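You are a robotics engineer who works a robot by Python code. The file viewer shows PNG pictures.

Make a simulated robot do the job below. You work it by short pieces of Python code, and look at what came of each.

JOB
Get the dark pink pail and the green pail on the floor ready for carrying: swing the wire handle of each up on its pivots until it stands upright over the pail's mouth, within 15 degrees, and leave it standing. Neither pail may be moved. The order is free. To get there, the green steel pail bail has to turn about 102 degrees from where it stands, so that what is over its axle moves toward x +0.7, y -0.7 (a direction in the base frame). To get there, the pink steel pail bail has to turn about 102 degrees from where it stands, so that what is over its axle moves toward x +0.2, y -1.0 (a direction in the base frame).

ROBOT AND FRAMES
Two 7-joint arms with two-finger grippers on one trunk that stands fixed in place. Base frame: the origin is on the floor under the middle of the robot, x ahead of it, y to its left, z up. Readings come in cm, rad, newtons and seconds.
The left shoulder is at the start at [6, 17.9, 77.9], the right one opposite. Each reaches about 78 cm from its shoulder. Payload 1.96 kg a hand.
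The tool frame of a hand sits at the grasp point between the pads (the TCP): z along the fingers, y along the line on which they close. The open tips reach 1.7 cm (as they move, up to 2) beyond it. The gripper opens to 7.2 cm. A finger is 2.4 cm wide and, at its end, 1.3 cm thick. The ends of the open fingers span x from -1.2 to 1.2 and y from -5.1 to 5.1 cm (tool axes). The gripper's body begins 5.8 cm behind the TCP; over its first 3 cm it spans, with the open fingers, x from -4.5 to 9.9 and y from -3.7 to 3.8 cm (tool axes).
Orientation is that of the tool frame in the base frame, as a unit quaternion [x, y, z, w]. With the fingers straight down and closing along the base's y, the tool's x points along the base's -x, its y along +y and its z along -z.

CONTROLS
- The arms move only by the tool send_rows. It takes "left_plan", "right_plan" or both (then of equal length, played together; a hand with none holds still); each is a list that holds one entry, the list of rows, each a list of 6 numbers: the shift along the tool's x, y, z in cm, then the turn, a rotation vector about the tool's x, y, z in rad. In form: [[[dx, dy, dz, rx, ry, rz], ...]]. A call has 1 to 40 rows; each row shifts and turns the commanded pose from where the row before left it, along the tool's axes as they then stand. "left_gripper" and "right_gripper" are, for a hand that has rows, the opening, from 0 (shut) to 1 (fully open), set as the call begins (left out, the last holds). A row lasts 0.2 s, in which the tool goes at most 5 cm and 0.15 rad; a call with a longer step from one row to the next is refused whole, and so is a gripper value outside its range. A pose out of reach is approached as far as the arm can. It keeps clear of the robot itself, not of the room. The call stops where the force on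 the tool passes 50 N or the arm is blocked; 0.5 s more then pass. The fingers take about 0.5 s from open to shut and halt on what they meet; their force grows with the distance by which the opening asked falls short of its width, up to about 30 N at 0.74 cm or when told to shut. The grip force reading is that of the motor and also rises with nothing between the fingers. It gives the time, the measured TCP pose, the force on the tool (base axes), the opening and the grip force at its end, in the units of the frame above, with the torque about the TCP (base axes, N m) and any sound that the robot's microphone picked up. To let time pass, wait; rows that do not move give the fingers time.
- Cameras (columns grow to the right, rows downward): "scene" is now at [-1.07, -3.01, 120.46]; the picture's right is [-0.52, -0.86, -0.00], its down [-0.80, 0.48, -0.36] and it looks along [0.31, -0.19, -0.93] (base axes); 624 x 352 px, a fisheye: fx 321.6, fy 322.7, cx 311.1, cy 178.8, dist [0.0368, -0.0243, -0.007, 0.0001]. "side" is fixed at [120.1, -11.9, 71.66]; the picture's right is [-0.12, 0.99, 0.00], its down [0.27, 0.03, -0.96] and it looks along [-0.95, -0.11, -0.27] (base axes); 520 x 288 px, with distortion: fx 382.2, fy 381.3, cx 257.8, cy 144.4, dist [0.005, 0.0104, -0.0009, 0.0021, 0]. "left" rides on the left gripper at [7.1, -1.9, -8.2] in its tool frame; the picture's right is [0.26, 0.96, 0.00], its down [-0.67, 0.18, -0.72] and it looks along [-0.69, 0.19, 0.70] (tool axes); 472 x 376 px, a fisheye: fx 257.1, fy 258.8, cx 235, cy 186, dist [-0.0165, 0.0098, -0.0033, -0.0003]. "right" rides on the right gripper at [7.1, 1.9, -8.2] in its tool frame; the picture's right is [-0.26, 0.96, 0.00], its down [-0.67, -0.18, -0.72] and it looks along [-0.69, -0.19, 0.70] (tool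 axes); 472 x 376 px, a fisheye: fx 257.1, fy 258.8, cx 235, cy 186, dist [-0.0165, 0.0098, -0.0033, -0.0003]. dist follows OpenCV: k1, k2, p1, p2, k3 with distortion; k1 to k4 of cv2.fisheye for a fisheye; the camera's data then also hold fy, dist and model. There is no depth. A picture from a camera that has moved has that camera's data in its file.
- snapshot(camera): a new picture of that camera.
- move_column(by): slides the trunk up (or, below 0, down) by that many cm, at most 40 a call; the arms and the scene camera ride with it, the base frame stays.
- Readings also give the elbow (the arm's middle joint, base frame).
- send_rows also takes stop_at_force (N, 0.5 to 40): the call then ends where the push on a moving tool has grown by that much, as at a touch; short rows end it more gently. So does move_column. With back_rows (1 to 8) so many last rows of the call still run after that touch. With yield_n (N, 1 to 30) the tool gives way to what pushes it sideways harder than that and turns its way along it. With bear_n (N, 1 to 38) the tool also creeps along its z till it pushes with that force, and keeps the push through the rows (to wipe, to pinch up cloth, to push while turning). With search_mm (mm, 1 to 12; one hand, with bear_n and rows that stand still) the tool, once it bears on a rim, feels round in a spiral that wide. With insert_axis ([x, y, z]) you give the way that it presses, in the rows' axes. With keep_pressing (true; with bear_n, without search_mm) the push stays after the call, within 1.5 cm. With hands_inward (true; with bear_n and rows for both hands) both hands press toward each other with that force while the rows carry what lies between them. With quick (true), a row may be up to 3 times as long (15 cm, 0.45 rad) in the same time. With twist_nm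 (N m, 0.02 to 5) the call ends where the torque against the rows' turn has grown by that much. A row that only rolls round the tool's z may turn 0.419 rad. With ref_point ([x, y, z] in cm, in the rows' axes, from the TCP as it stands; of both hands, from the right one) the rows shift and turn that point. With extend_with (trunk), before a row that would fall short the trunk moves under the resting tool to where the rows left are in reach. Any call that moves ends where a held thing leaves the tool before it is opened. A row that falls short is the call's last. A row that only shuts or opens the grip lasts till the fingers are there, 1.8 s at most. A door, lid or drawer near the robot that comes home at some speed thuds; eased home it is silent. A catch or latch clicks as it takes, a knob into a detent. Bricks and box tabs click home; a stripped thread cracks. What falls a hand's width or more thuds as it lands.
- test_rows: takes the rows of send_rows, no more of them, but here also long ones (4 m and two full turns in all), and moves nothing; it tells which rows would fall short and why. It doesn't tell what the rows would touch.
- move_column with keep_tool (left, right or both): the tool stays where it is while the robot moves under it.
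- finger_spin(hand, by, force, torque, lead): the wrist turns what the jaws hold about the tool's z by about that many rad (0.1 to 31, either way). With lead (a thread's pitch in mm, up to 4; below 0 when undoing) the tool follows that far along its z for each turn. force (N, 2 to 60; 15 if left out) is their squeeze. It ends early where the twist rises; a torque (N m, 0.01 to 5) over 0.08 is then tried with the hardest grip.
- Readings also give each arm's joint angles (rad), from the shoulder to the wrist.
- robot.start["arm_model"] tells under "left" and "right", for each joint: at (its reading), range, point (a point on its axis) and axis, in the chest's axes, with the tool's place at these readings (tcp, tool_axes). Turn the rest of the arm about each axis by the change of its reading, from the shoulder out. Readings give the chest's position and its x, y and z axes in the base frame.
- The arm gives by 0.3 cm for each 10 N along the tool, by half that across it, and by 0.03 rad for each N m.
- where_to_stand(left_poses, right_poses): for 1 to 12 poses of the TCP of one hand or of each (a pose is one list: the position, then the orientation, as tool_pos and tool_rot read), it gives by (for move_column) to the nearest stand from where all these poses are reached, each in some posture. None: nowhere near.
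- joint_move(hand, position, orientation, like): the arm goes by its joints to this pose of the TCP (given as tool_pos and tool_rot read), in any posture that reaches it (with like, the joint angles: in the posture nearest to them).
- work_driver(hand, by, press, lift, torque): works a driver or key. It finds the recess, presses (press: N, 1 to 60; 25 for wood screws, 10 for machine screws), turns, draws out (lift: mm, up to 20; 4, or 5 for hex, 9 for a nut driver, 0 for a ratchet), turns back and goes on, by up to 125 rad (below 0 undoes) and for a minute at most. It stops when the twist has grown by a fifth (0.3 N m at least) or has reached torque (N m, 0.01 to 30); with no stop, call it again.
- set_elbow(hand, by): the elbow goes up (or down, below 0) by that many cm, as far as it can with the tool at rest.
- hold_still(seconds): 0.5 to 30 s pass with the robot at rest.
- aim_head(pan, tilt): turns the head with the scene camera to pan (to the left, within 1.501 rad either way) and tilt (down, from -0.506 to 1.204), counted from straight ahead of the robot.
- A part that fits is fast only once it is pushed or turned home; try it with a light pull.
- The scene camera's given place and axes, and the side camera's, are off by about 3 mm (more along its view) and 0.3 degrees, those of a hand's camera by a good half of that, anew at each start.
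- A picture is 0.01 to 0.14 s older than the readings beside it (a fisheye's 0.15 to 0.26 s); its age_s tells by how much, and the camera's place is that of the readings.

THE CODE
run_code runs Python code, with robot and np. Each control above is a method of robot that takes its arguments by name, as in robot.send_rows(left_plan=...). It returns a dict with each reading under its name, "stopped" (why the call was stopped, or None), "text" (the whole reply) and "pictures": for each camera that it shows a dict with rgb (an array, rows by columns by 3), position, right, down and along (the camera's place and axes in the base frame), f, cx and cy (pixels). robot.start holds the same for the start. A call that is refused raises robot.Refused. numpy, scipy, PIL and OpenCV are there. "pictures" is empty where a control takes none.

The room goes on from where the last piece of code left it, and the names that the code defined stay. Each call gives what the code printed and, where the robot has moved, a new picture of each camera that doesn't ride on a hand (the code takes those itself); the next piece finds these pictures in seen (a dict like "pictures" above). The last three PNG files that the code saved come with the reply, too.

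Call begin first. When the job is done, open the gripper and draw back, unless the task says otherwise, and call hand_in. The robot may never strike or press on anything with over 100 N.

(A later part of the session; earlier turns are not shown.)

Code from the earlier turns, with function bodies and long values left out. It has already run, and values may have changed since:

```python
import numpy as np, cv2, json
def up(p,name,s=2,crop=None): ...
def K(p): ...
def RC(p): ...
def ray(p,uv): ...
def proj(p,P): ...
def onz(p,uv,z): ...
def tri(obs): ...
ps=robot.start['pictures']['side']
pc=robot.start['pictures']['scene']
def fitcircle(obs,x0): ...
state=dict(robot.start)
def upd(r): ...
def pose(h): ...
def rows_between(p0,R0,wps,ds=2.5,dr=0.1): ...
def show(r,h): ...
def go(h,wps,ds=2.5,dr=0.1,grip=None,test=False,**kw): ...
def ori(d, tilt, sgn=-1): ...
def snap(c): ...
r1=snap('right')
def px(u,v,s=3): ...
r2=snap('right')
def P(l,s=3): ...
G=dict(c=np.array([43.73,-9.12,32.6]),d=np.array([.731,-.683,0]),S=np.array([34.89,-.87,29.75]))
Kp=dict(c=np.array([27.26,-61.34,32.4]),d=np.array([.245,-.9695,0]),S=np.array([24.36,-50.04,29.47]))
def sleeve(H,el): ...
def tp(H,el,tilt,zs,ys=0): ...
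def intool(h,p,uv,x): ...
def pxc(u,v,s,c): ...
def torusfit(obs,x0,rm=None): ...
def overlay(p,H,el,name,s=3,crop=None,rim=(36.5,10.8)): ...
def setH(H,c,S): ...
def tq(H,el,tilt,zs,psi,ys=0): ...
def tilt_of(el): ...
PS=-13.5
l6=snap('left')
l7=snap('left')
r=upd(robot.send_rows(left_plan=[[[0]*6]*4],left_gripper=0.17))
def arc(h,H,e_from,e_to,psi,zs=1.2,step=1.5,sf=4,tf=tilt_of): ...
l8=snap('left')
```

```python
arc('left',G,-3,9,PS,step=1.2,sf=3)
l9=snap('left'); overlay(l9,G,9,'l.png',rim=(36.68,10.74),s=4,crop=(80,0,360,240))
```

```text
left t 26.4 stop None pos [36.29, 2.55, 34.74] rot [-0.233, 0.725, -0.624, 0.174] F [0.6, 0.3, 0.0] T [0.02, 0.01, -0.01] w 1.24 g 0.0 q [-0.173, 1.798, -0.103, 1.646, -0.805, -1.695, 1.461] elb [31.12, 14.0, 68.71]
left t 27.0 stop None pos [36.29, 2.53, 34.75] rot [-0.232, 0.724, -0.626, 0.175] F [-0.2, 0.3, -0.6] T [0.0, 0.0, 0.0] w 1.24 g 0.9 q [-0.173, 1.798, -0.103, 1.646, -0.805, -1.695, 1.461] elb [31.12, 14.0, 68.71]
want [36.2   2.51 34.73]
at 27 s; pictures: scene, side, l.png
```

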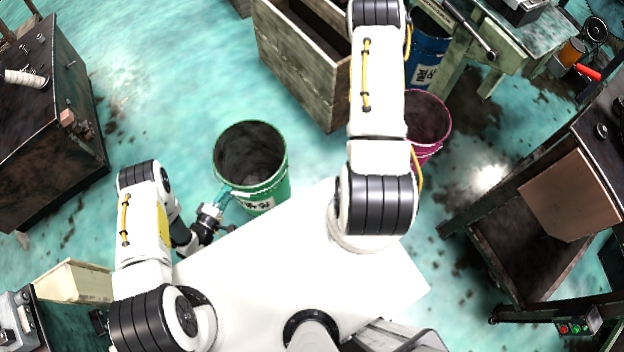

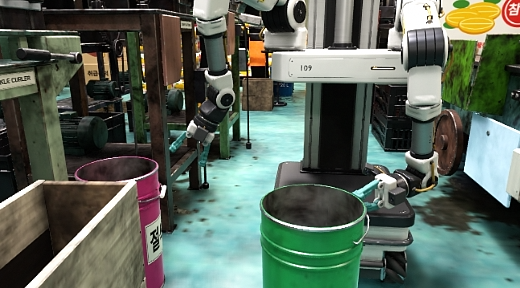

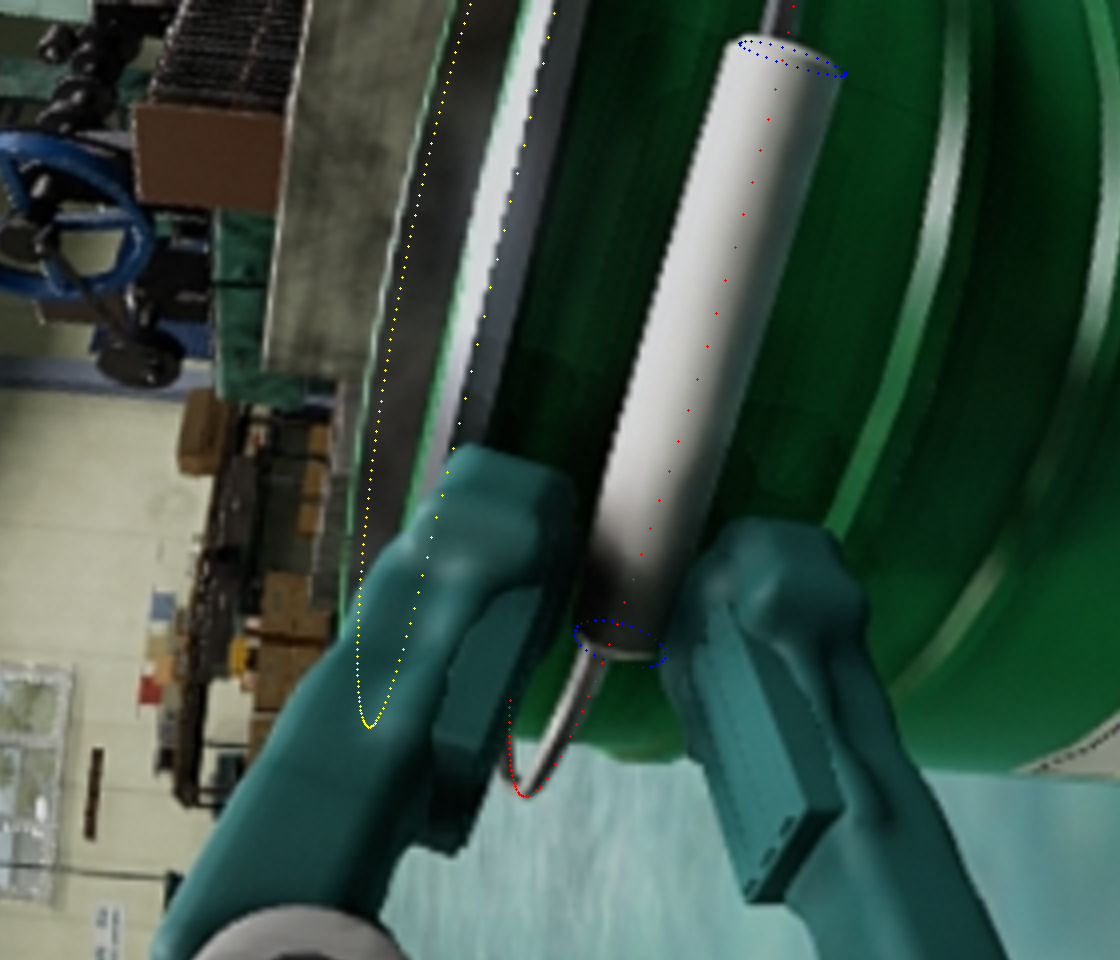

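```python
arc('left',G,9,22,PS,step=.8,sf=2.5)
l10=snap('left'); overlay(l10,G,22,'l.png',rim=(36.68,10.74),s=4,crop=(80,0,360,240))
```

```text
left t 30.8 stop None pos [36.7, 1.99, 37.75] rot [-0.27, 0.782, -0.547, 0.13] F [-0.1, 0.3, -0.7] T [-0.03, -0.01, -0.01] w 1.24 g 0.3 q [-0.23, 1.539, -0.11, 1.909, -0.766, -1.489, 1.531] elb [32.44, 11.84, 75.75]
left t 31.4 stop None pos [36.72, 1.99, 37.76] rot [-0.27, 0.782, -0.547, 0.13] F [0.4, -0.6, 0.9] T [0.01, 0.04, -0.01] w 1.24 g 0.7 q [-0.23, 1.539, -0.11, 1.908, -0.766, -1.491, 1.531] elb [32.62, 12.36, 75.58]
want [36.8   1.95 37.67]
at 31 s; pictures: scene, side, l.png
```

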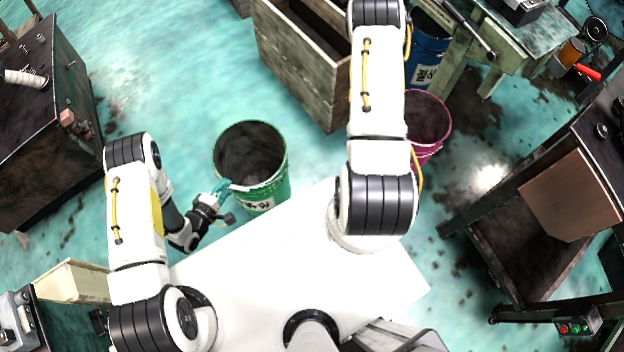

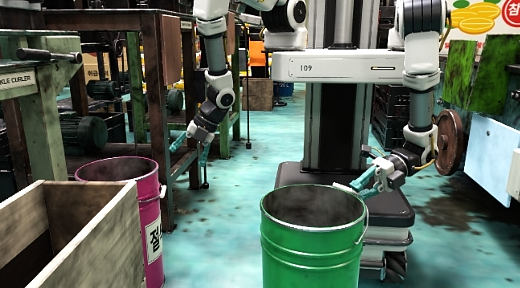

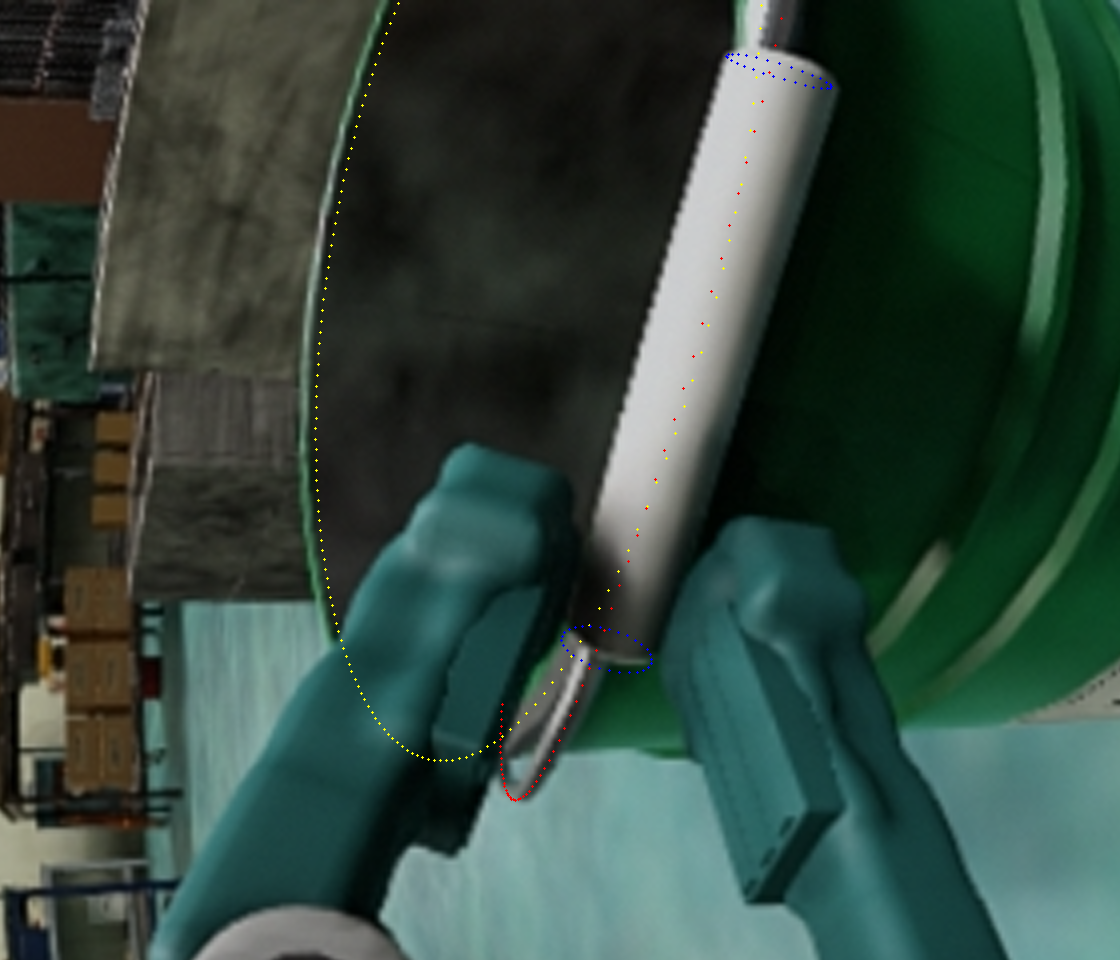

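```python
zsf=lambda e: float(np.interp(e,[36,50],[1.2,0.8]))
arc('left',G,22,35,PS,step=.9,sf=2.5)
if not state['stopped'] and np.linalg.norm(pose('left')[0]-tq(G,35,tilt_of(35),1.2,PS)[0])<.4:
    arc('left',G,35,55,PS,zs=zsf,step=2,sf=3)
l11=snap('left'); overlay(l11,G,55,'l.png',rim=(36.68,10.74),s=3)
```

```text
left t 34.7 stop None pos [37.87, 0.91, 40.36] rot [-0.298, 0.83, -0.463, 0.088] F [-0.3, 0.5, -1.5] T [0.0, 0.04, -0.04] w 1.24 g 0.5 q [-0.304, 1.299, -0.119, 2.053, -0.747, -1.211, 1.658] elb [31.87, 10.25, 81.83]
left t 35.3 stop None pos [37.86, 0.91, 40.37] rot [-0.298, 0.83, -0.463, 0.088] F [0.5, 0.7, 0.1] T [0.03, 0.01, -0.02] w 1.24 g 0.4 q [-0.305, 1.299, -0.119, 2.054, -0.747, -1.211, 1.658] elb [31.87, 10.25, 81.83]
want [37.86  0.95 40.37]
left t 37.7 stop None pos [40.25, -1.34, 43.26] rot [-0.334, 0.876, -0.348, 0.03] F [-0.5, 0.8, -0.3] T [0.03, -0.01, -0.02] w 1.24 g 0.3 q [-0.405, 1.051, -0.117, 2.051, -0.878, -0.761, 1.997] elb [29.39, 8.04, 88.76]
left t 38.3 stop None pos [40.27, -1.34, 43.25] rot [-0.334, 0.876, -0.348, 0.03] F [-0.3, 0.2, 0.0] T [-0.01, 0.01, 0.0] w 1.24 g 0.0 q [-0.405, 1.051, -0.117, 2.051, -0.88, -0.761, 1.997] elb [29.39, 8.04, 88.76]
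want [40.36 -1.51 43.34]
at 38 s; pictures: scene, side, l.png
```

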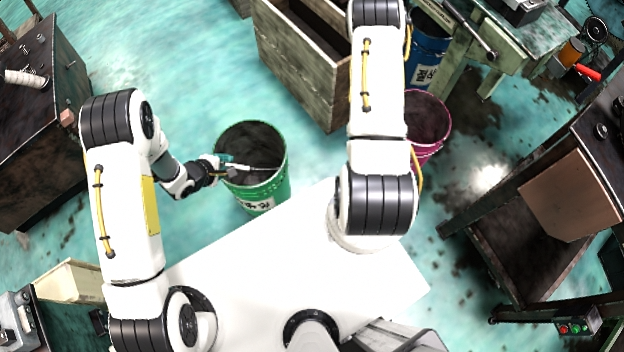

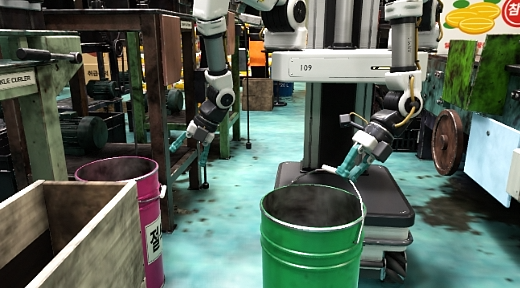

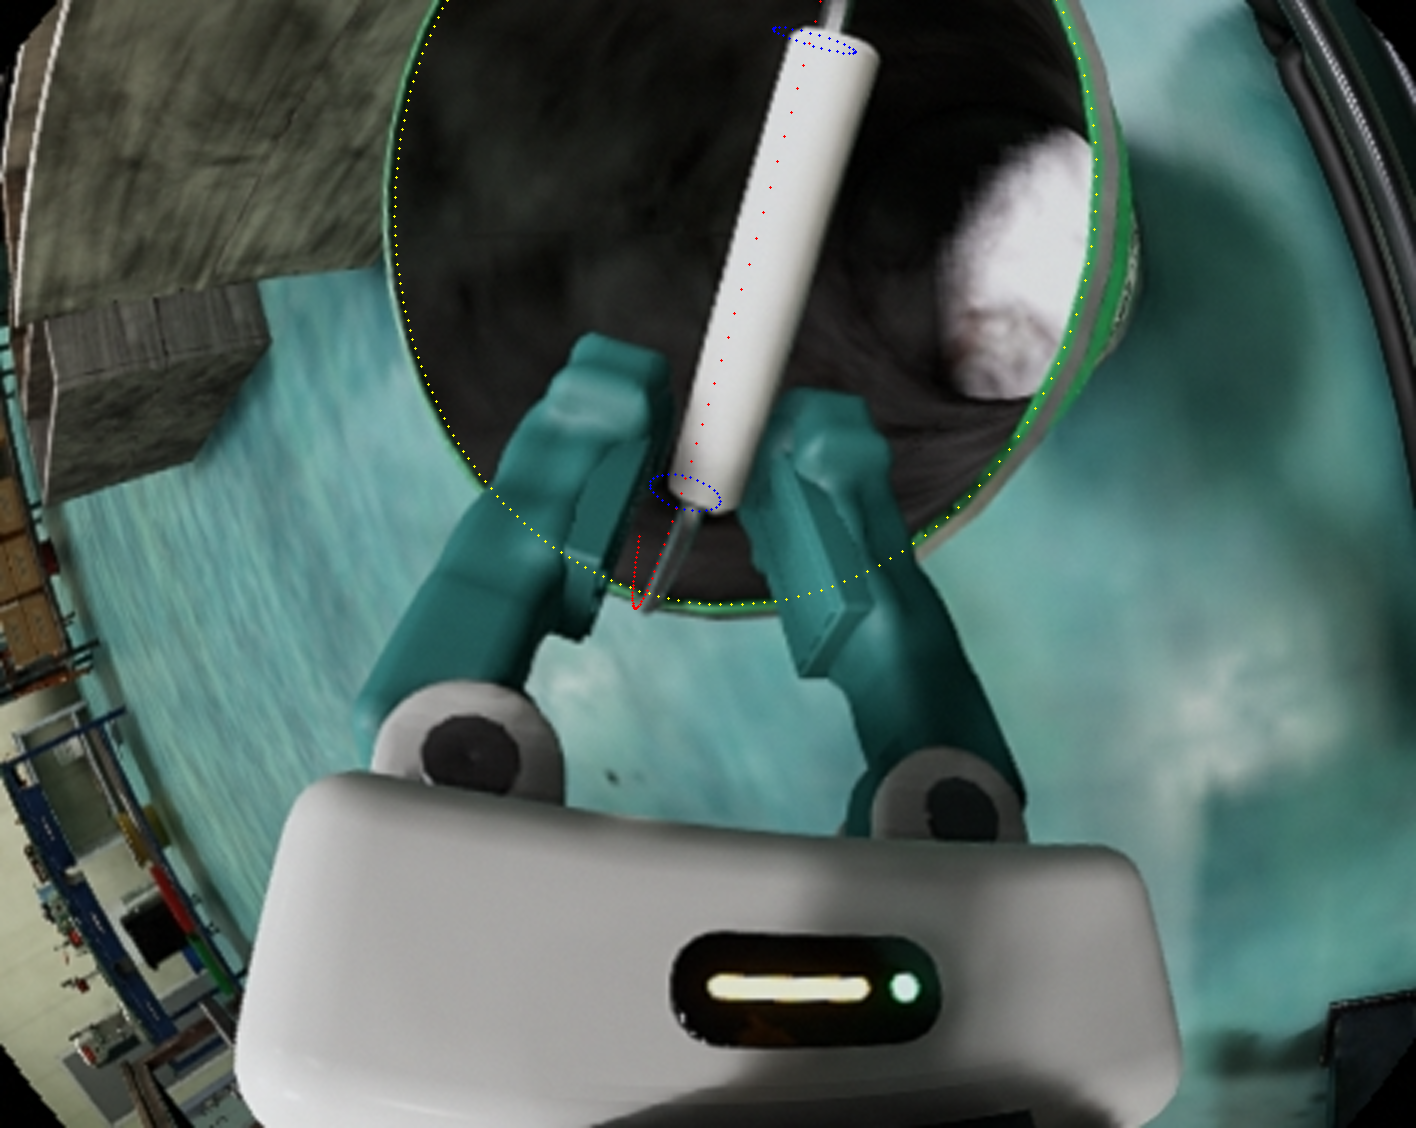

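```python
arc('left',G,55,90,PS,zs=zsf,step=2,sf=3)
l12=snap('left'); overlay(l12,G,90,'l.png',rim=(36.68,10.74),s=3)
overlay(snap('side'),G,90,'s.png',s=6,crop=(240,130,400,288),rim=(36.68,10.74))
```

```text
left t 43.2 stop None pos [45.66, -6.72, 45.75] rot [-0.378, 0.909, -0.166, -0.058] F [-0.2, 0.4, -0.7] T [-0.05, -0.02, -0.04] w 1.24 g 0.1 q [0.084, 1.173, 0.653, 1.611, -0.641, 0.428, 1.55] elb [32.11, 17.81, 85.51]
left t 43.8 stop None pos [45.65, -6.69, 45.75] rot [-0.378, 0.909, -0.166, -0.057] F [0.6, -0.2, -0.6] T [0.02, -0.05, 0.02] w 1.24 g 0.0 q [0.084, 1.173, 0.653, 1.613, -0.642, 0.426, 1.55] elb [31.99, 18.3, 85.82]
want [45.75 -6.56 45.72]
at 44 s; pictures: scene, side, l.png, s.png
```

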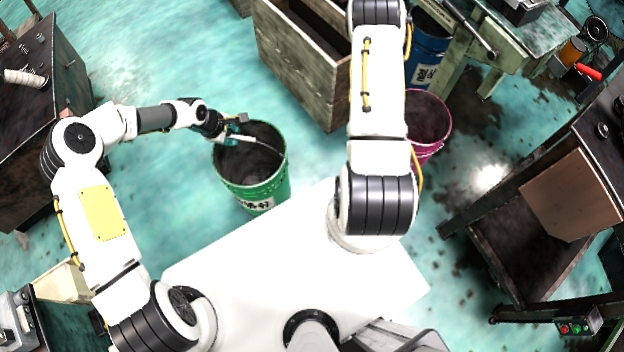

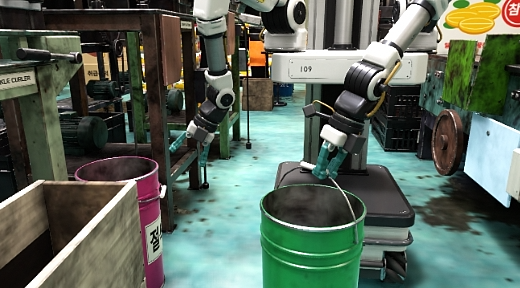

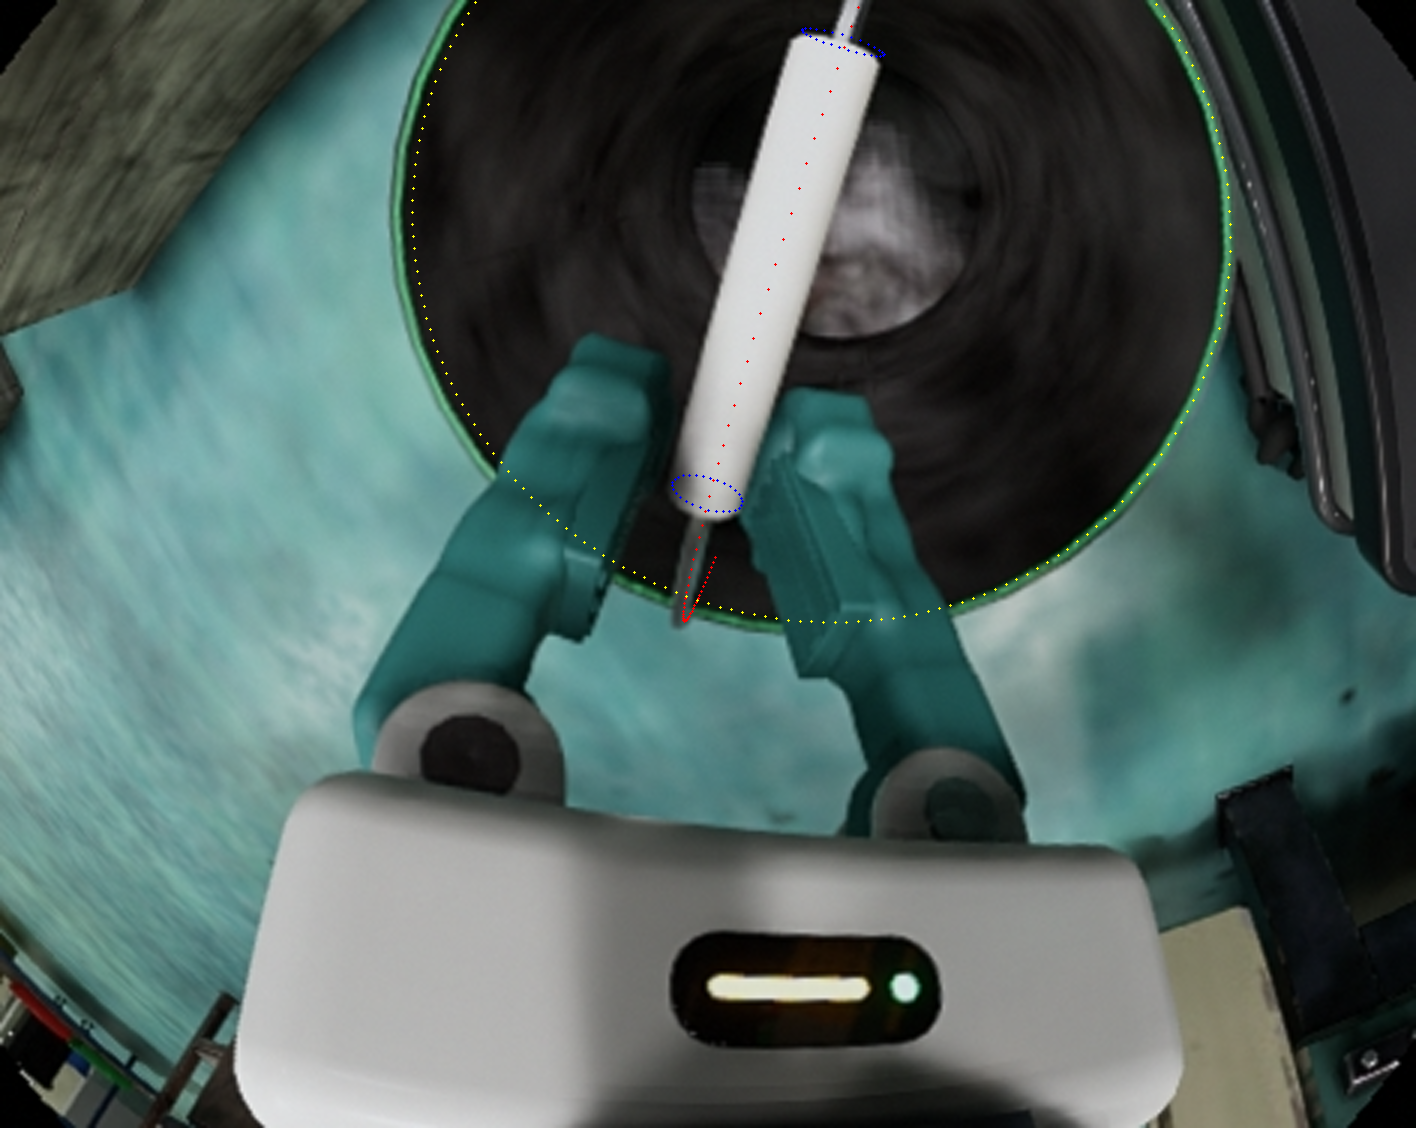

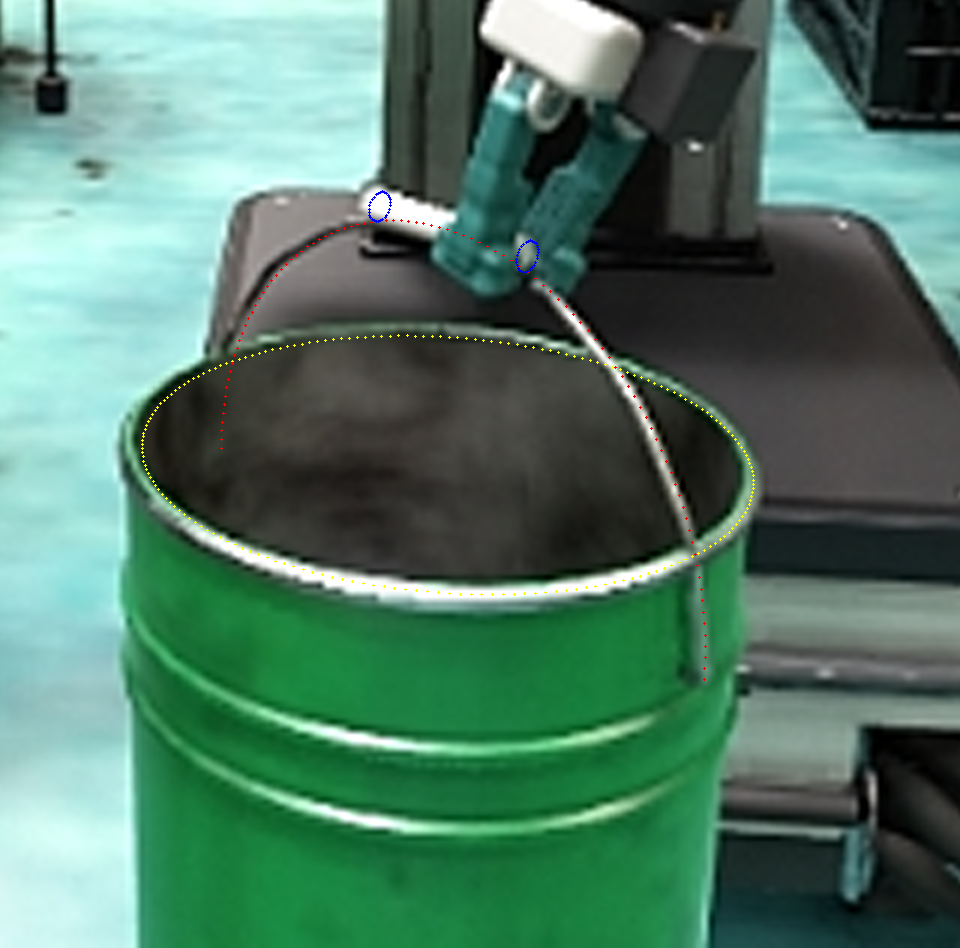

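```python
r=upd(robot.send_rows(left_plan=[[[0]*6]*4],left_gripper=0.42)); show(r,'left')
r=upd(robot.hold_still(seconds=2));show(r,'left')
l13=snap('left'); overlay(l13,G,90,'l.png',rim=(36.68,10.74),s=3)
```

```text
left t 45.2 stop None pos [45.67, -6.73, 45.76] rot [-0.378, 0.909, -0.166, -0.058] F [0.0, 1.1, -0.6] T [0.02, -0.02, -0.02] w 3.03 g 0.0 q [0.082, 1.173, 0.653, 1.609, -0.641, 0.428, 1.55] elb [31.93, 18.13, 85.49]
left t 47.2 stop None pos [45.67, -6.74, 45.76] rot [-0.378, 0.909, -0.166, -0.058] F [0.5, -0.2, -0.4] T [0.04, 0.0, 0.01] w 3.03 g 0.1 q [0.082, 1.173, 0.653, 1.609, -0.641, 0.428, 1.55] elb [31.93, 18.13, 85.49]
at 47 s; pictures: scene, side, l.png
```

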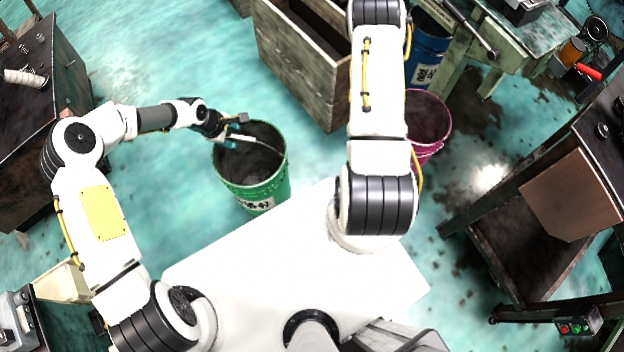

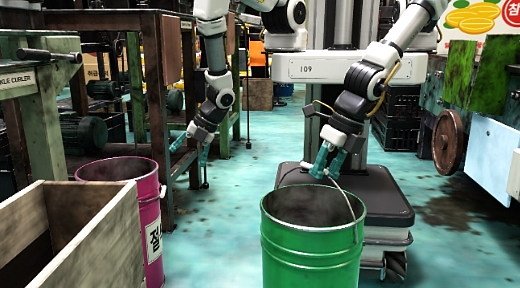

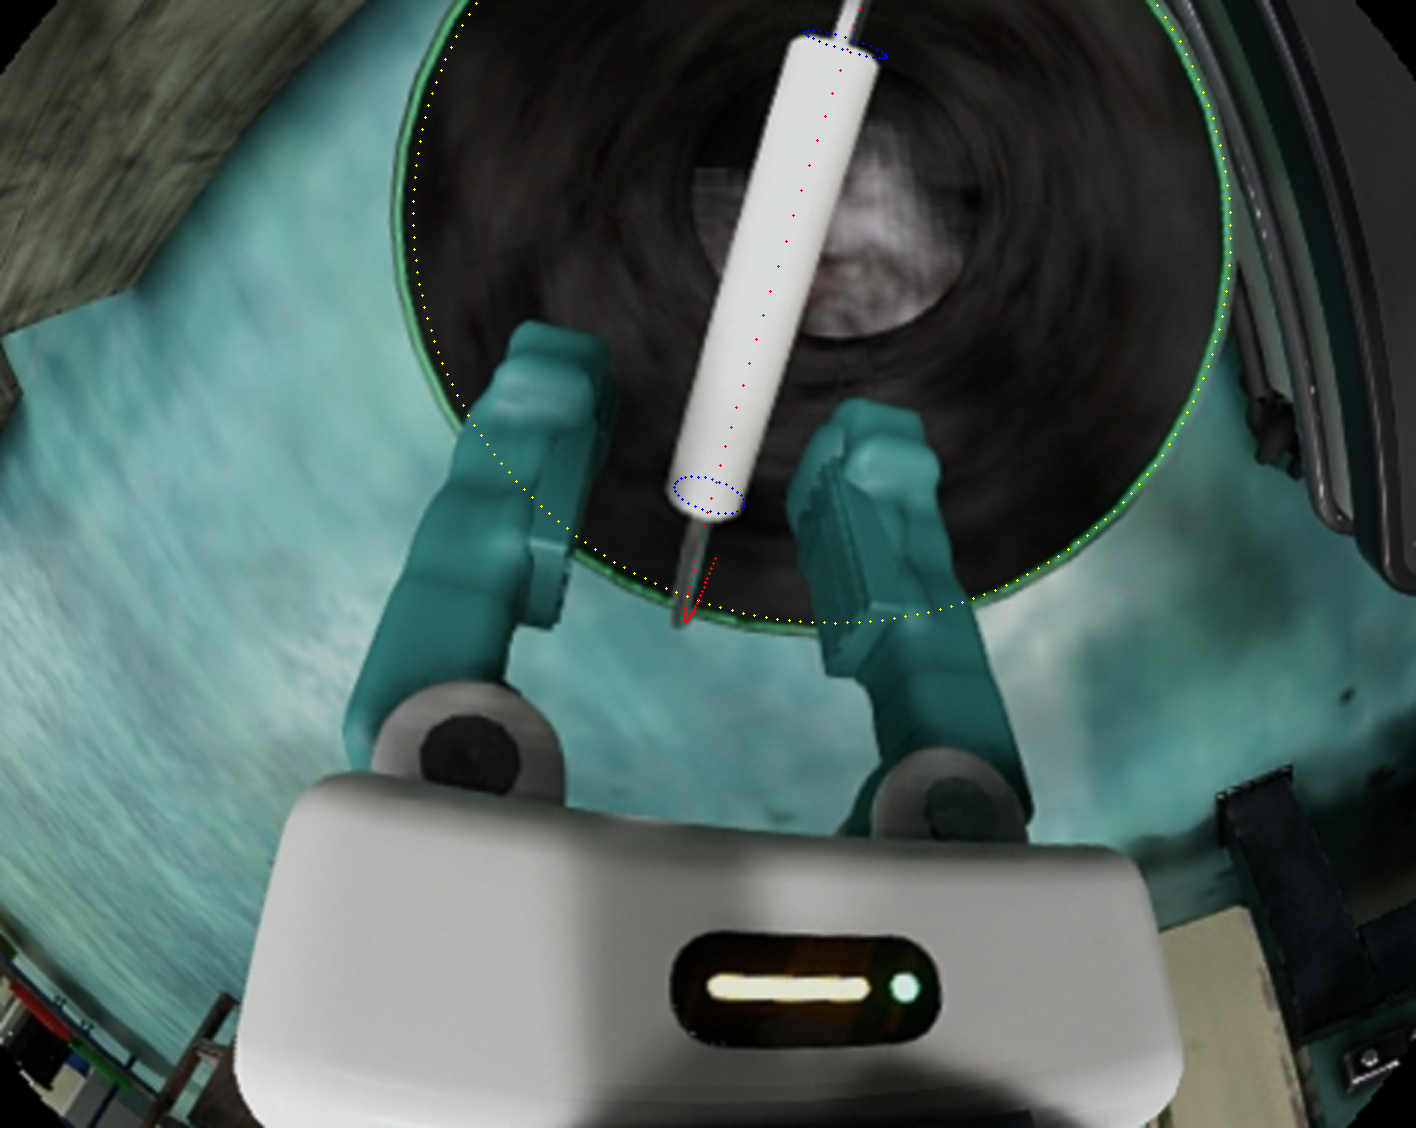

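```python
go('left',[tq(G,90,15,8,PS)],ds=1)
go('left',[([42,6,60],ori(G['d'],10))],ds=2,grip=1.0)
H=Kp
for psi in (13.5,-13.5):
    w=[tp(H,H['e0'],50,8),tp(H,H['e0'],75,5.5),tq(H,H['e0'],75,3.6,psi),tq(H,H['e0'],75,1.2,psi)]+[tq(H,e,tilt_of(e),1.2,psi) for e in (-5,5,10,20,35,50,70,90)]+[tq(H,90,15,8,psi)]
    go('right',w,test=True,ds=5,dr=.15)
go('right',[tp(H,H['e0'],50,8)],ds=1.5,dr=.07,grip=0.25)
upd(robot.hold_still(seconds=0.6))
r4=snap('right')
go('right',[tp(H,H['e0'],75,5.5)],ds=1,dr=.05)
upd(robot.hold_still(seconds=0.6))
r5=snap('right'); up(r4,'r4.png',3); up(r5,'r5.png',3)
```

```text
left t 49.2 stop None pos [45.77, -4.08, 52.5] rot [-0.378, 0.91, -0.164, -0.053] F [0.1, -0.2, -1.4] T [-0.01, 0.0, -0.03] w 3.03 g 0.2 q [0.216, 0.977, 0.742, 1.758, -0.569, 0.508, 1.504] elb [29.76, 20.62, 90.62]
left t 51.1 stop None pos [41.97, 6.16, 59.84] rot [-0.396, 0.914, -0.081, 0.034] F [0.9, 0.1, -0.2] T [0.0, -0.03, -0.02] w 7.16 g 0.2 q [0.438, 0.525, 0.792, 2.117, -0.562, 0.546, 1.541] elb [21.23, 22.27, 99.87]
every row is in reach
every row is in reach
right t 52.7 stop None pos [22.92, -43.94, 34.47] rot [-0.116, 0.899, -0.42, 0.053] F [0.2, -0.5, 1.5] T [0.02, 0.02, 0.05] w 1.77 g 0.0 q [0.424, 1.504, -0.173, 2.072, 0.562, -1.093, -1.073] elb [30.58, -29.74, 75.84]
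right t 55.4 stop None pos [23.04, -45.03, 30.96] rot [-0.096, 0.786, -0.605, 0.075] F [0.4, 0.7, -0.8] T [-0.02, 0.0, 0.0] w 1.77 g 0.0 q [0.356, 1.904, -0.129, 1.648, 0.908, -1.454, -1.157] elb [28.62, -26.88, 65.83]
at 56 s; pictures: scene, side, r4.png, r5.png
```

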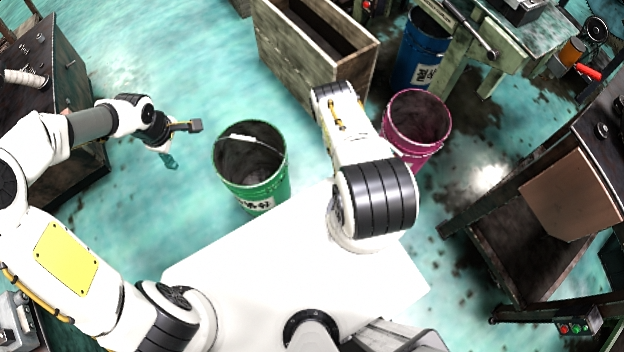

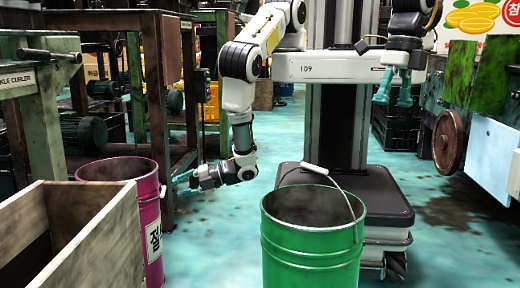

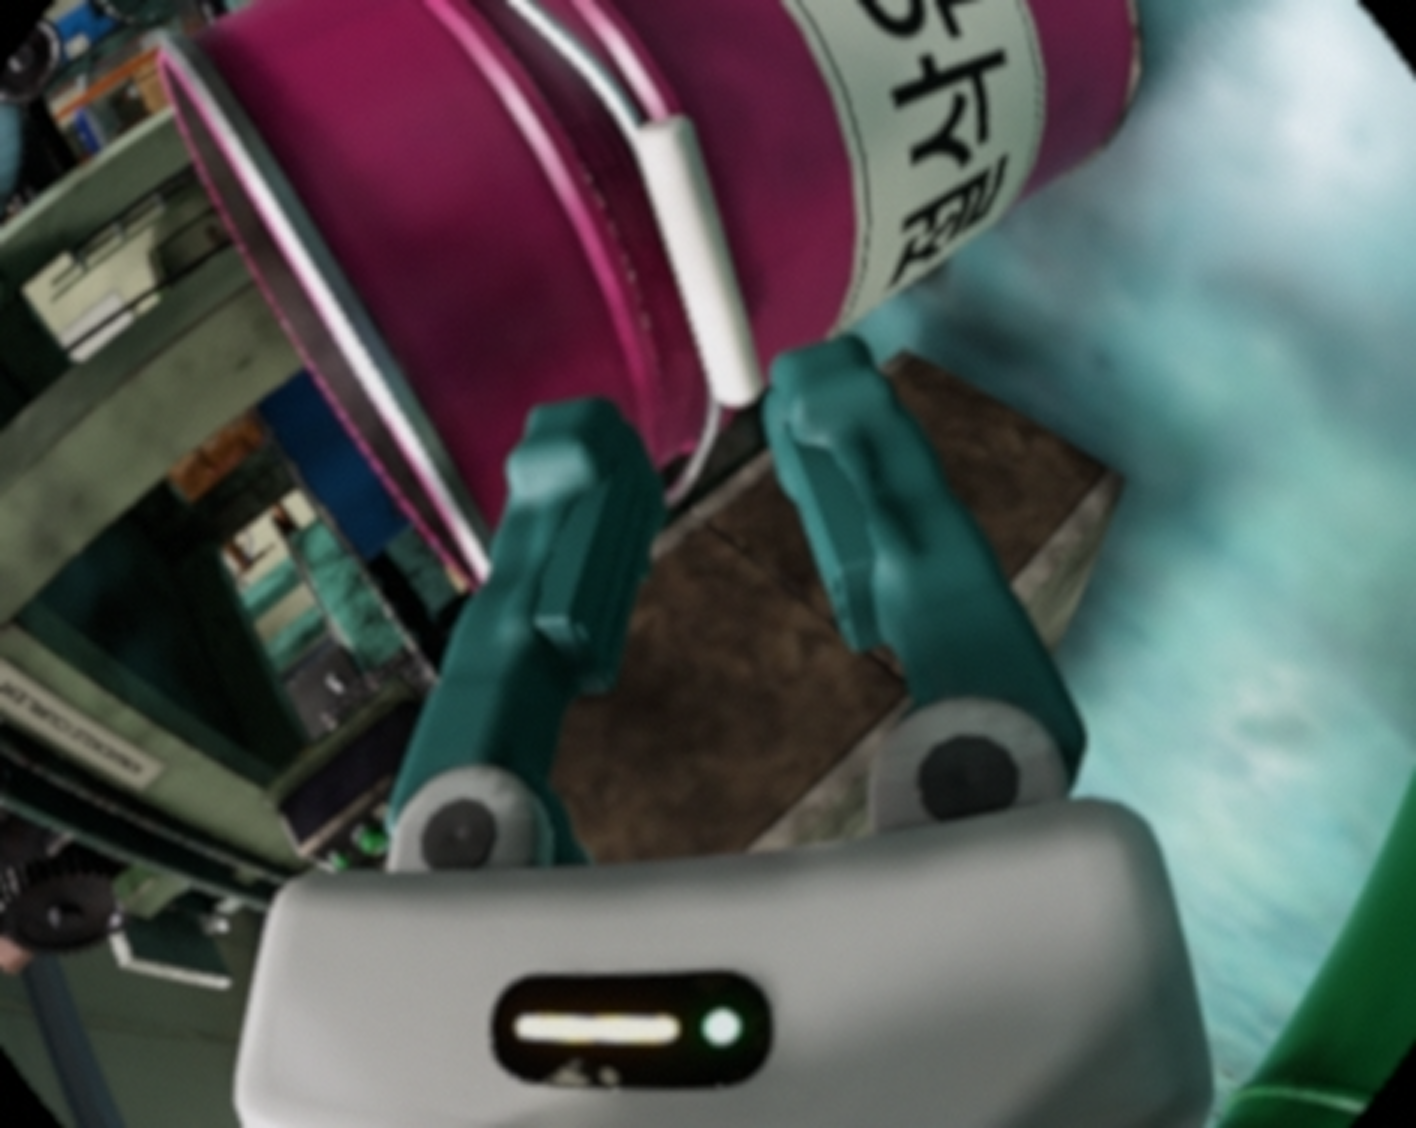

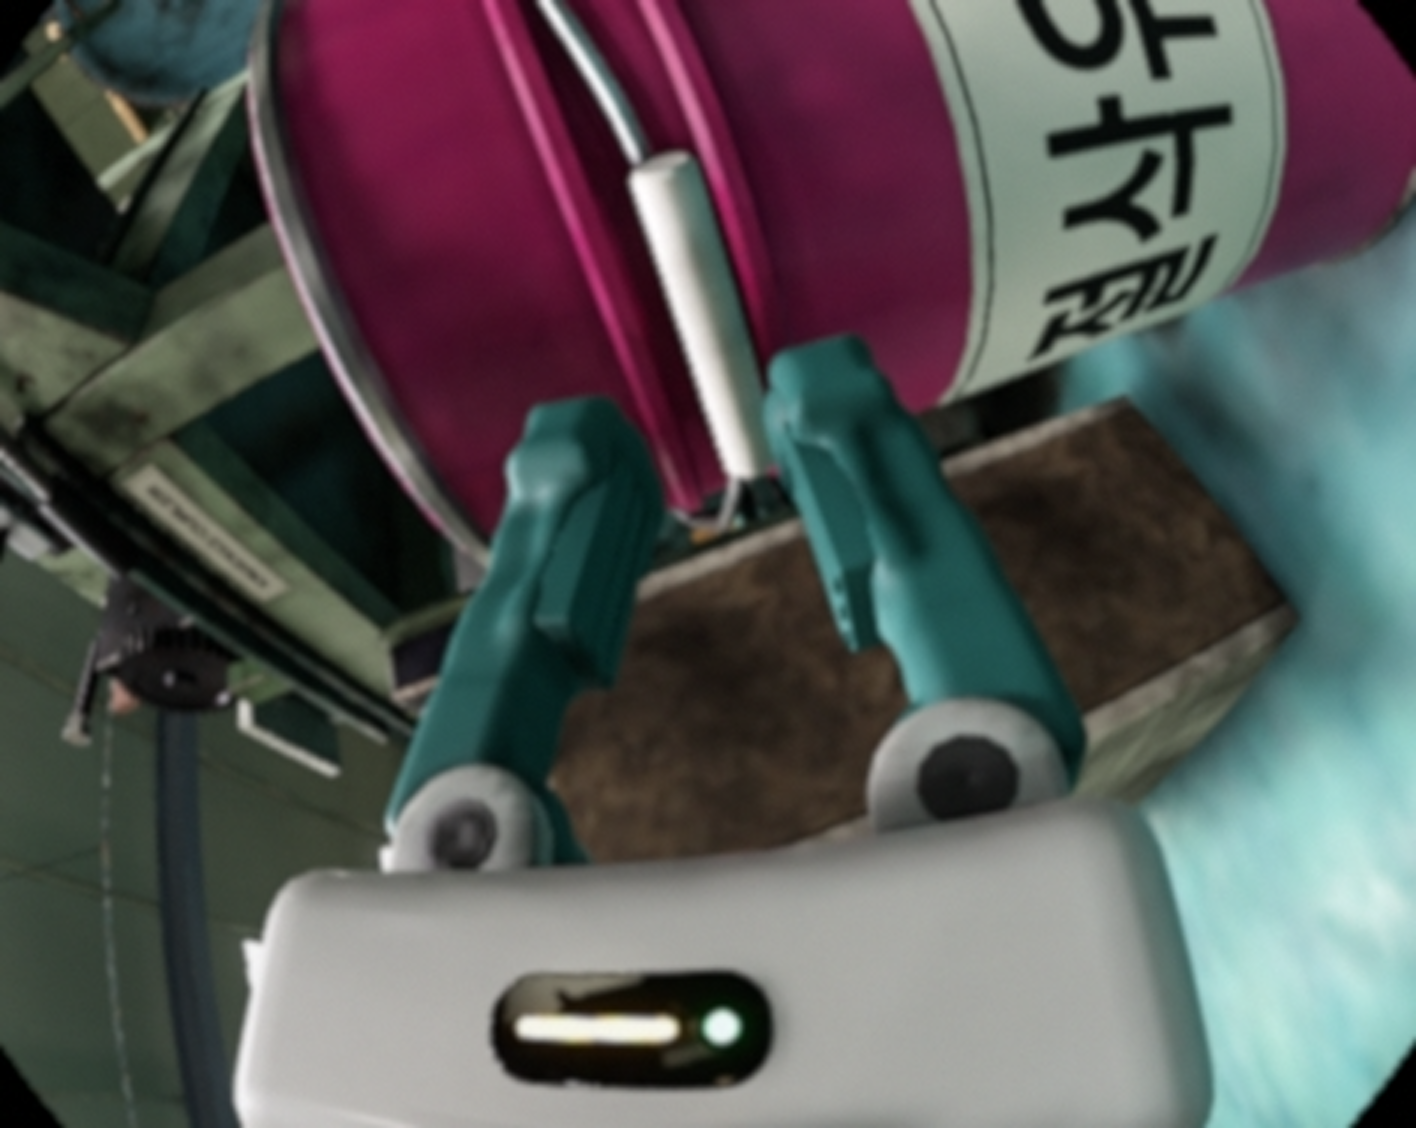

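```python
e1=tri([(r1,px(598,97)),(r2,px(648,168)),(r4,px(662,128)),(r5,px(661,167))]);print(e1)
e2=tri([(r1,px(663,251)),(r2,px(718,374)),(r4,px(738,396)),(r5,px(750,465))]);print(e2)
print((e1[0]+e2[0])/2, np.linalg.norm(e1[0]-e2[0]))
print(torusfit([(r1,P([(79,280),(150,480),(350,580),(612,380),(540,155),(300,62),(130,145),(596,380),(300,82),(90,280)])),
 (r2,P([(135,220),(200,385),(340,555),(564,560),(487,360),(300,172),(545,560),(290,200)])),
 (r4,P([(222,80),(370,320),(470,490),(158,60),(255,265),(400,500)])),
 (r5,P([(285,0),(280,130),(345,300),(460,510),(247,90),(310,340),(425,510)]))],[27.26,-61.3,36.6,10.7,.35]))
pts=P([(530,405),(605,398),(778,353),(858,336)])
print(intool('right',r5,pts,1.2))
overlay(r5,Kp,Kp['e0'],'r5.png',rim=(36.68,10.74))
```

```text
(array([ 20.96868878, -50.91295626,  29.40443309]), [array([-0. , -0.5]), array([-1.,  1.]), array([ 1.5, -1.1]), array([-0.3,  0.9])])
(array([ 27.66017239, -49.15969913,  29.56483306]), [array([-0.1,  0.6]), array([0.2, 0. ]), array([ 1.3, -1.3]), array([-1.5,  0.2])])
[ 24.31443059 -50.03632769  29.48463307] 6.919219009580951
(array([ 27.24, -61.42,  36.62,  10.66,   0.34]), array([-1.3,  1.7, -0.1, -0.9,  4.6, -0.6, -2. , -0.6, -0.2, -0.5,  0.2,
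       -1.2,  1.5, -1.1,  1.1, -0.8, -0.2,  1. , -1.3, -1.7, -1. ,  0.9,
       -0.6,  1. , -2.1,  0. ,  3.1,  1.1, -0.9,  1.8, -1.6]))
[[ 1.2  -2.58  2.17]
 [ 1.2  -1.22  1.78]
 [ 1.2   1.51  1.92]
 [ 1.2   2.74  1.93]]
at 56 s; pictures: r5.png
```

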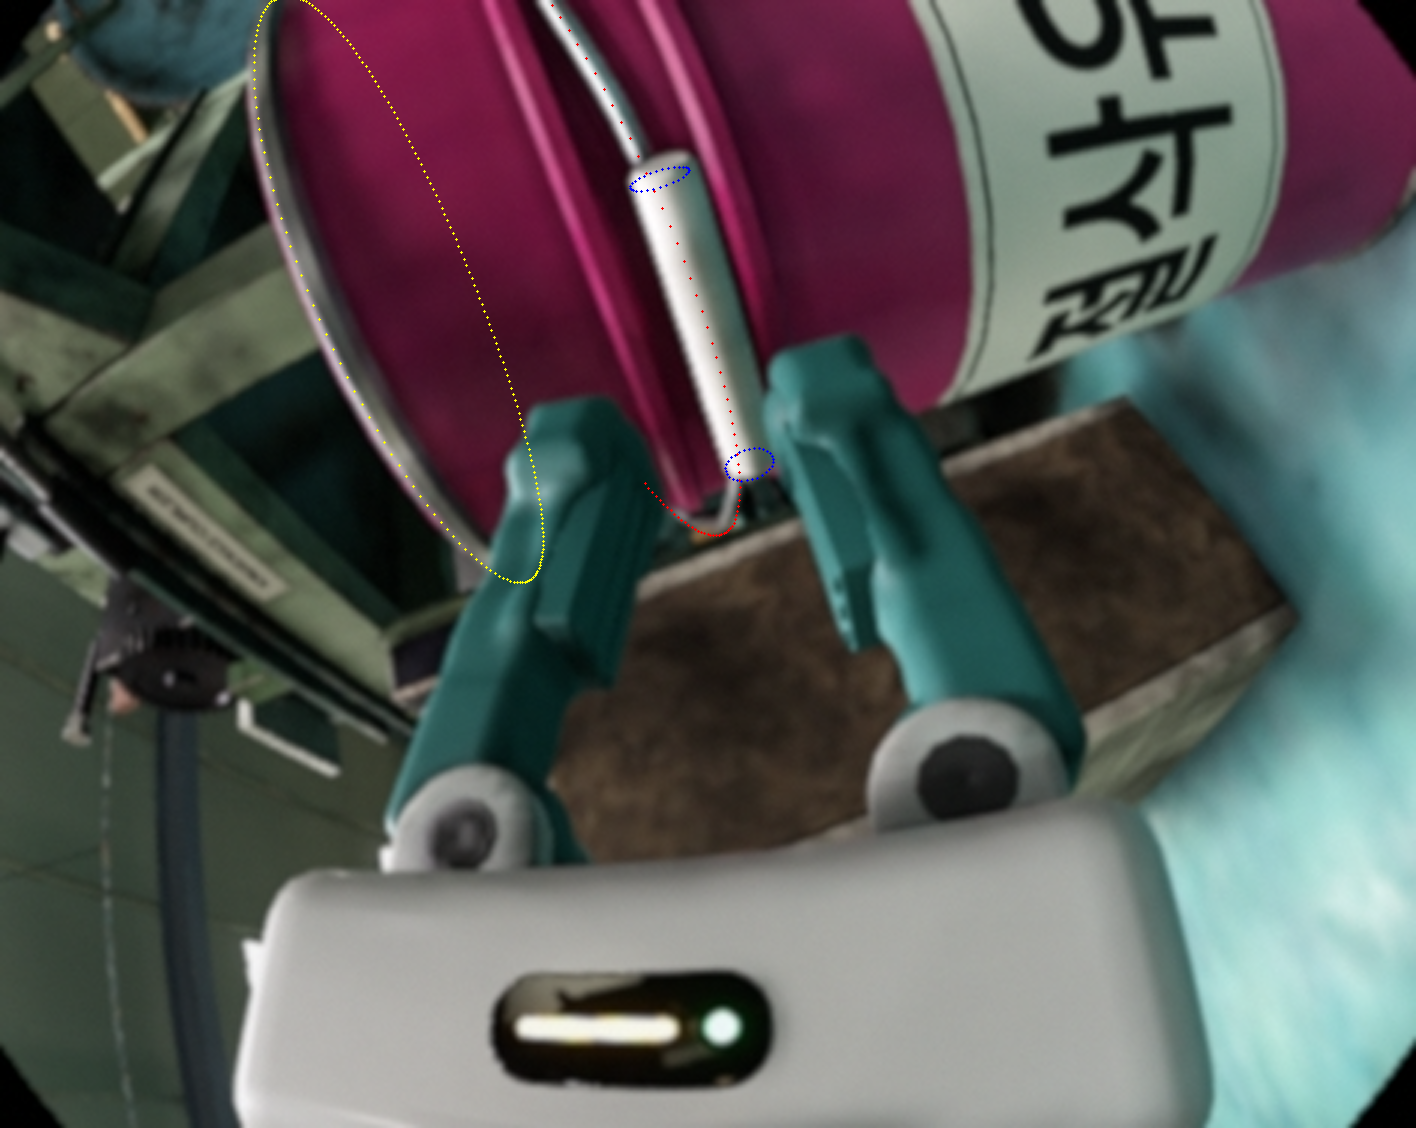

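```python
print('lever hub',tri([(ps,px(236,172)),(pc,px(1478,163))]))
setH(Kp,[27.24,-61.42,32.55],[24.31,-50.04,29.48])
H=Kp; RK=(36.62,10.66)
go('right',[tq(H,H['e0'],75,3.6,PS)],ds=.6,dr=.04)
r=upd(robot.hold_still(seconds=0.6));show(r,'right');print(tq(H,H['e0'],75,3.6,PS)[0])
r6=snap('right'); overlay(r6,H,H['e0'],'r.png',rim=RK)
```

```text
lever hub (array([ 22.29889929, -71.63773613,  66.11467691]), [array([0., 0.]), array([ 0., -0.])])
{'c': array([ 27.24, -61.42,  32.55]), 'd': array([ 0.2493375 , -0.96841665, -0.        ]), 'S': array([ 24.31, -50.04,  29.48]), 'R': np.float64(12.14554239217006), 'e0': np.float64(-14.641347082894615)}
right t 57.8 stop None pos [27.2, -45.8, 30.5] rot [-0.025, 0.791, -0.611, -0.017] F [1.0, -0.8, 0.0] T [0.0, 0.02, 0.01] w 1.77 g 0.1 q [0.403, 1.861, -0.021, 1.443, 1.129, -1.363, -1.466] elb [29.05, -27.97, 67.03]
right t 58.4 stop None pos [27.23, -45.75, 30.54] rot [-0.026, 0.792, -0.61, -0.016] F [-0.2, 1.1, 0.1] T [0.04, -0.02, -0.01] w 1.77 g 0.2 q [0.401, 1.859, -0.021, 1.447, 1.129, -1.363, -1.466] elb [29.05, -27.97, 67.03]
[ 27.10458041 -45.82895335  30.38600428]
at 58 s; pictures: scene, side, r.png
```

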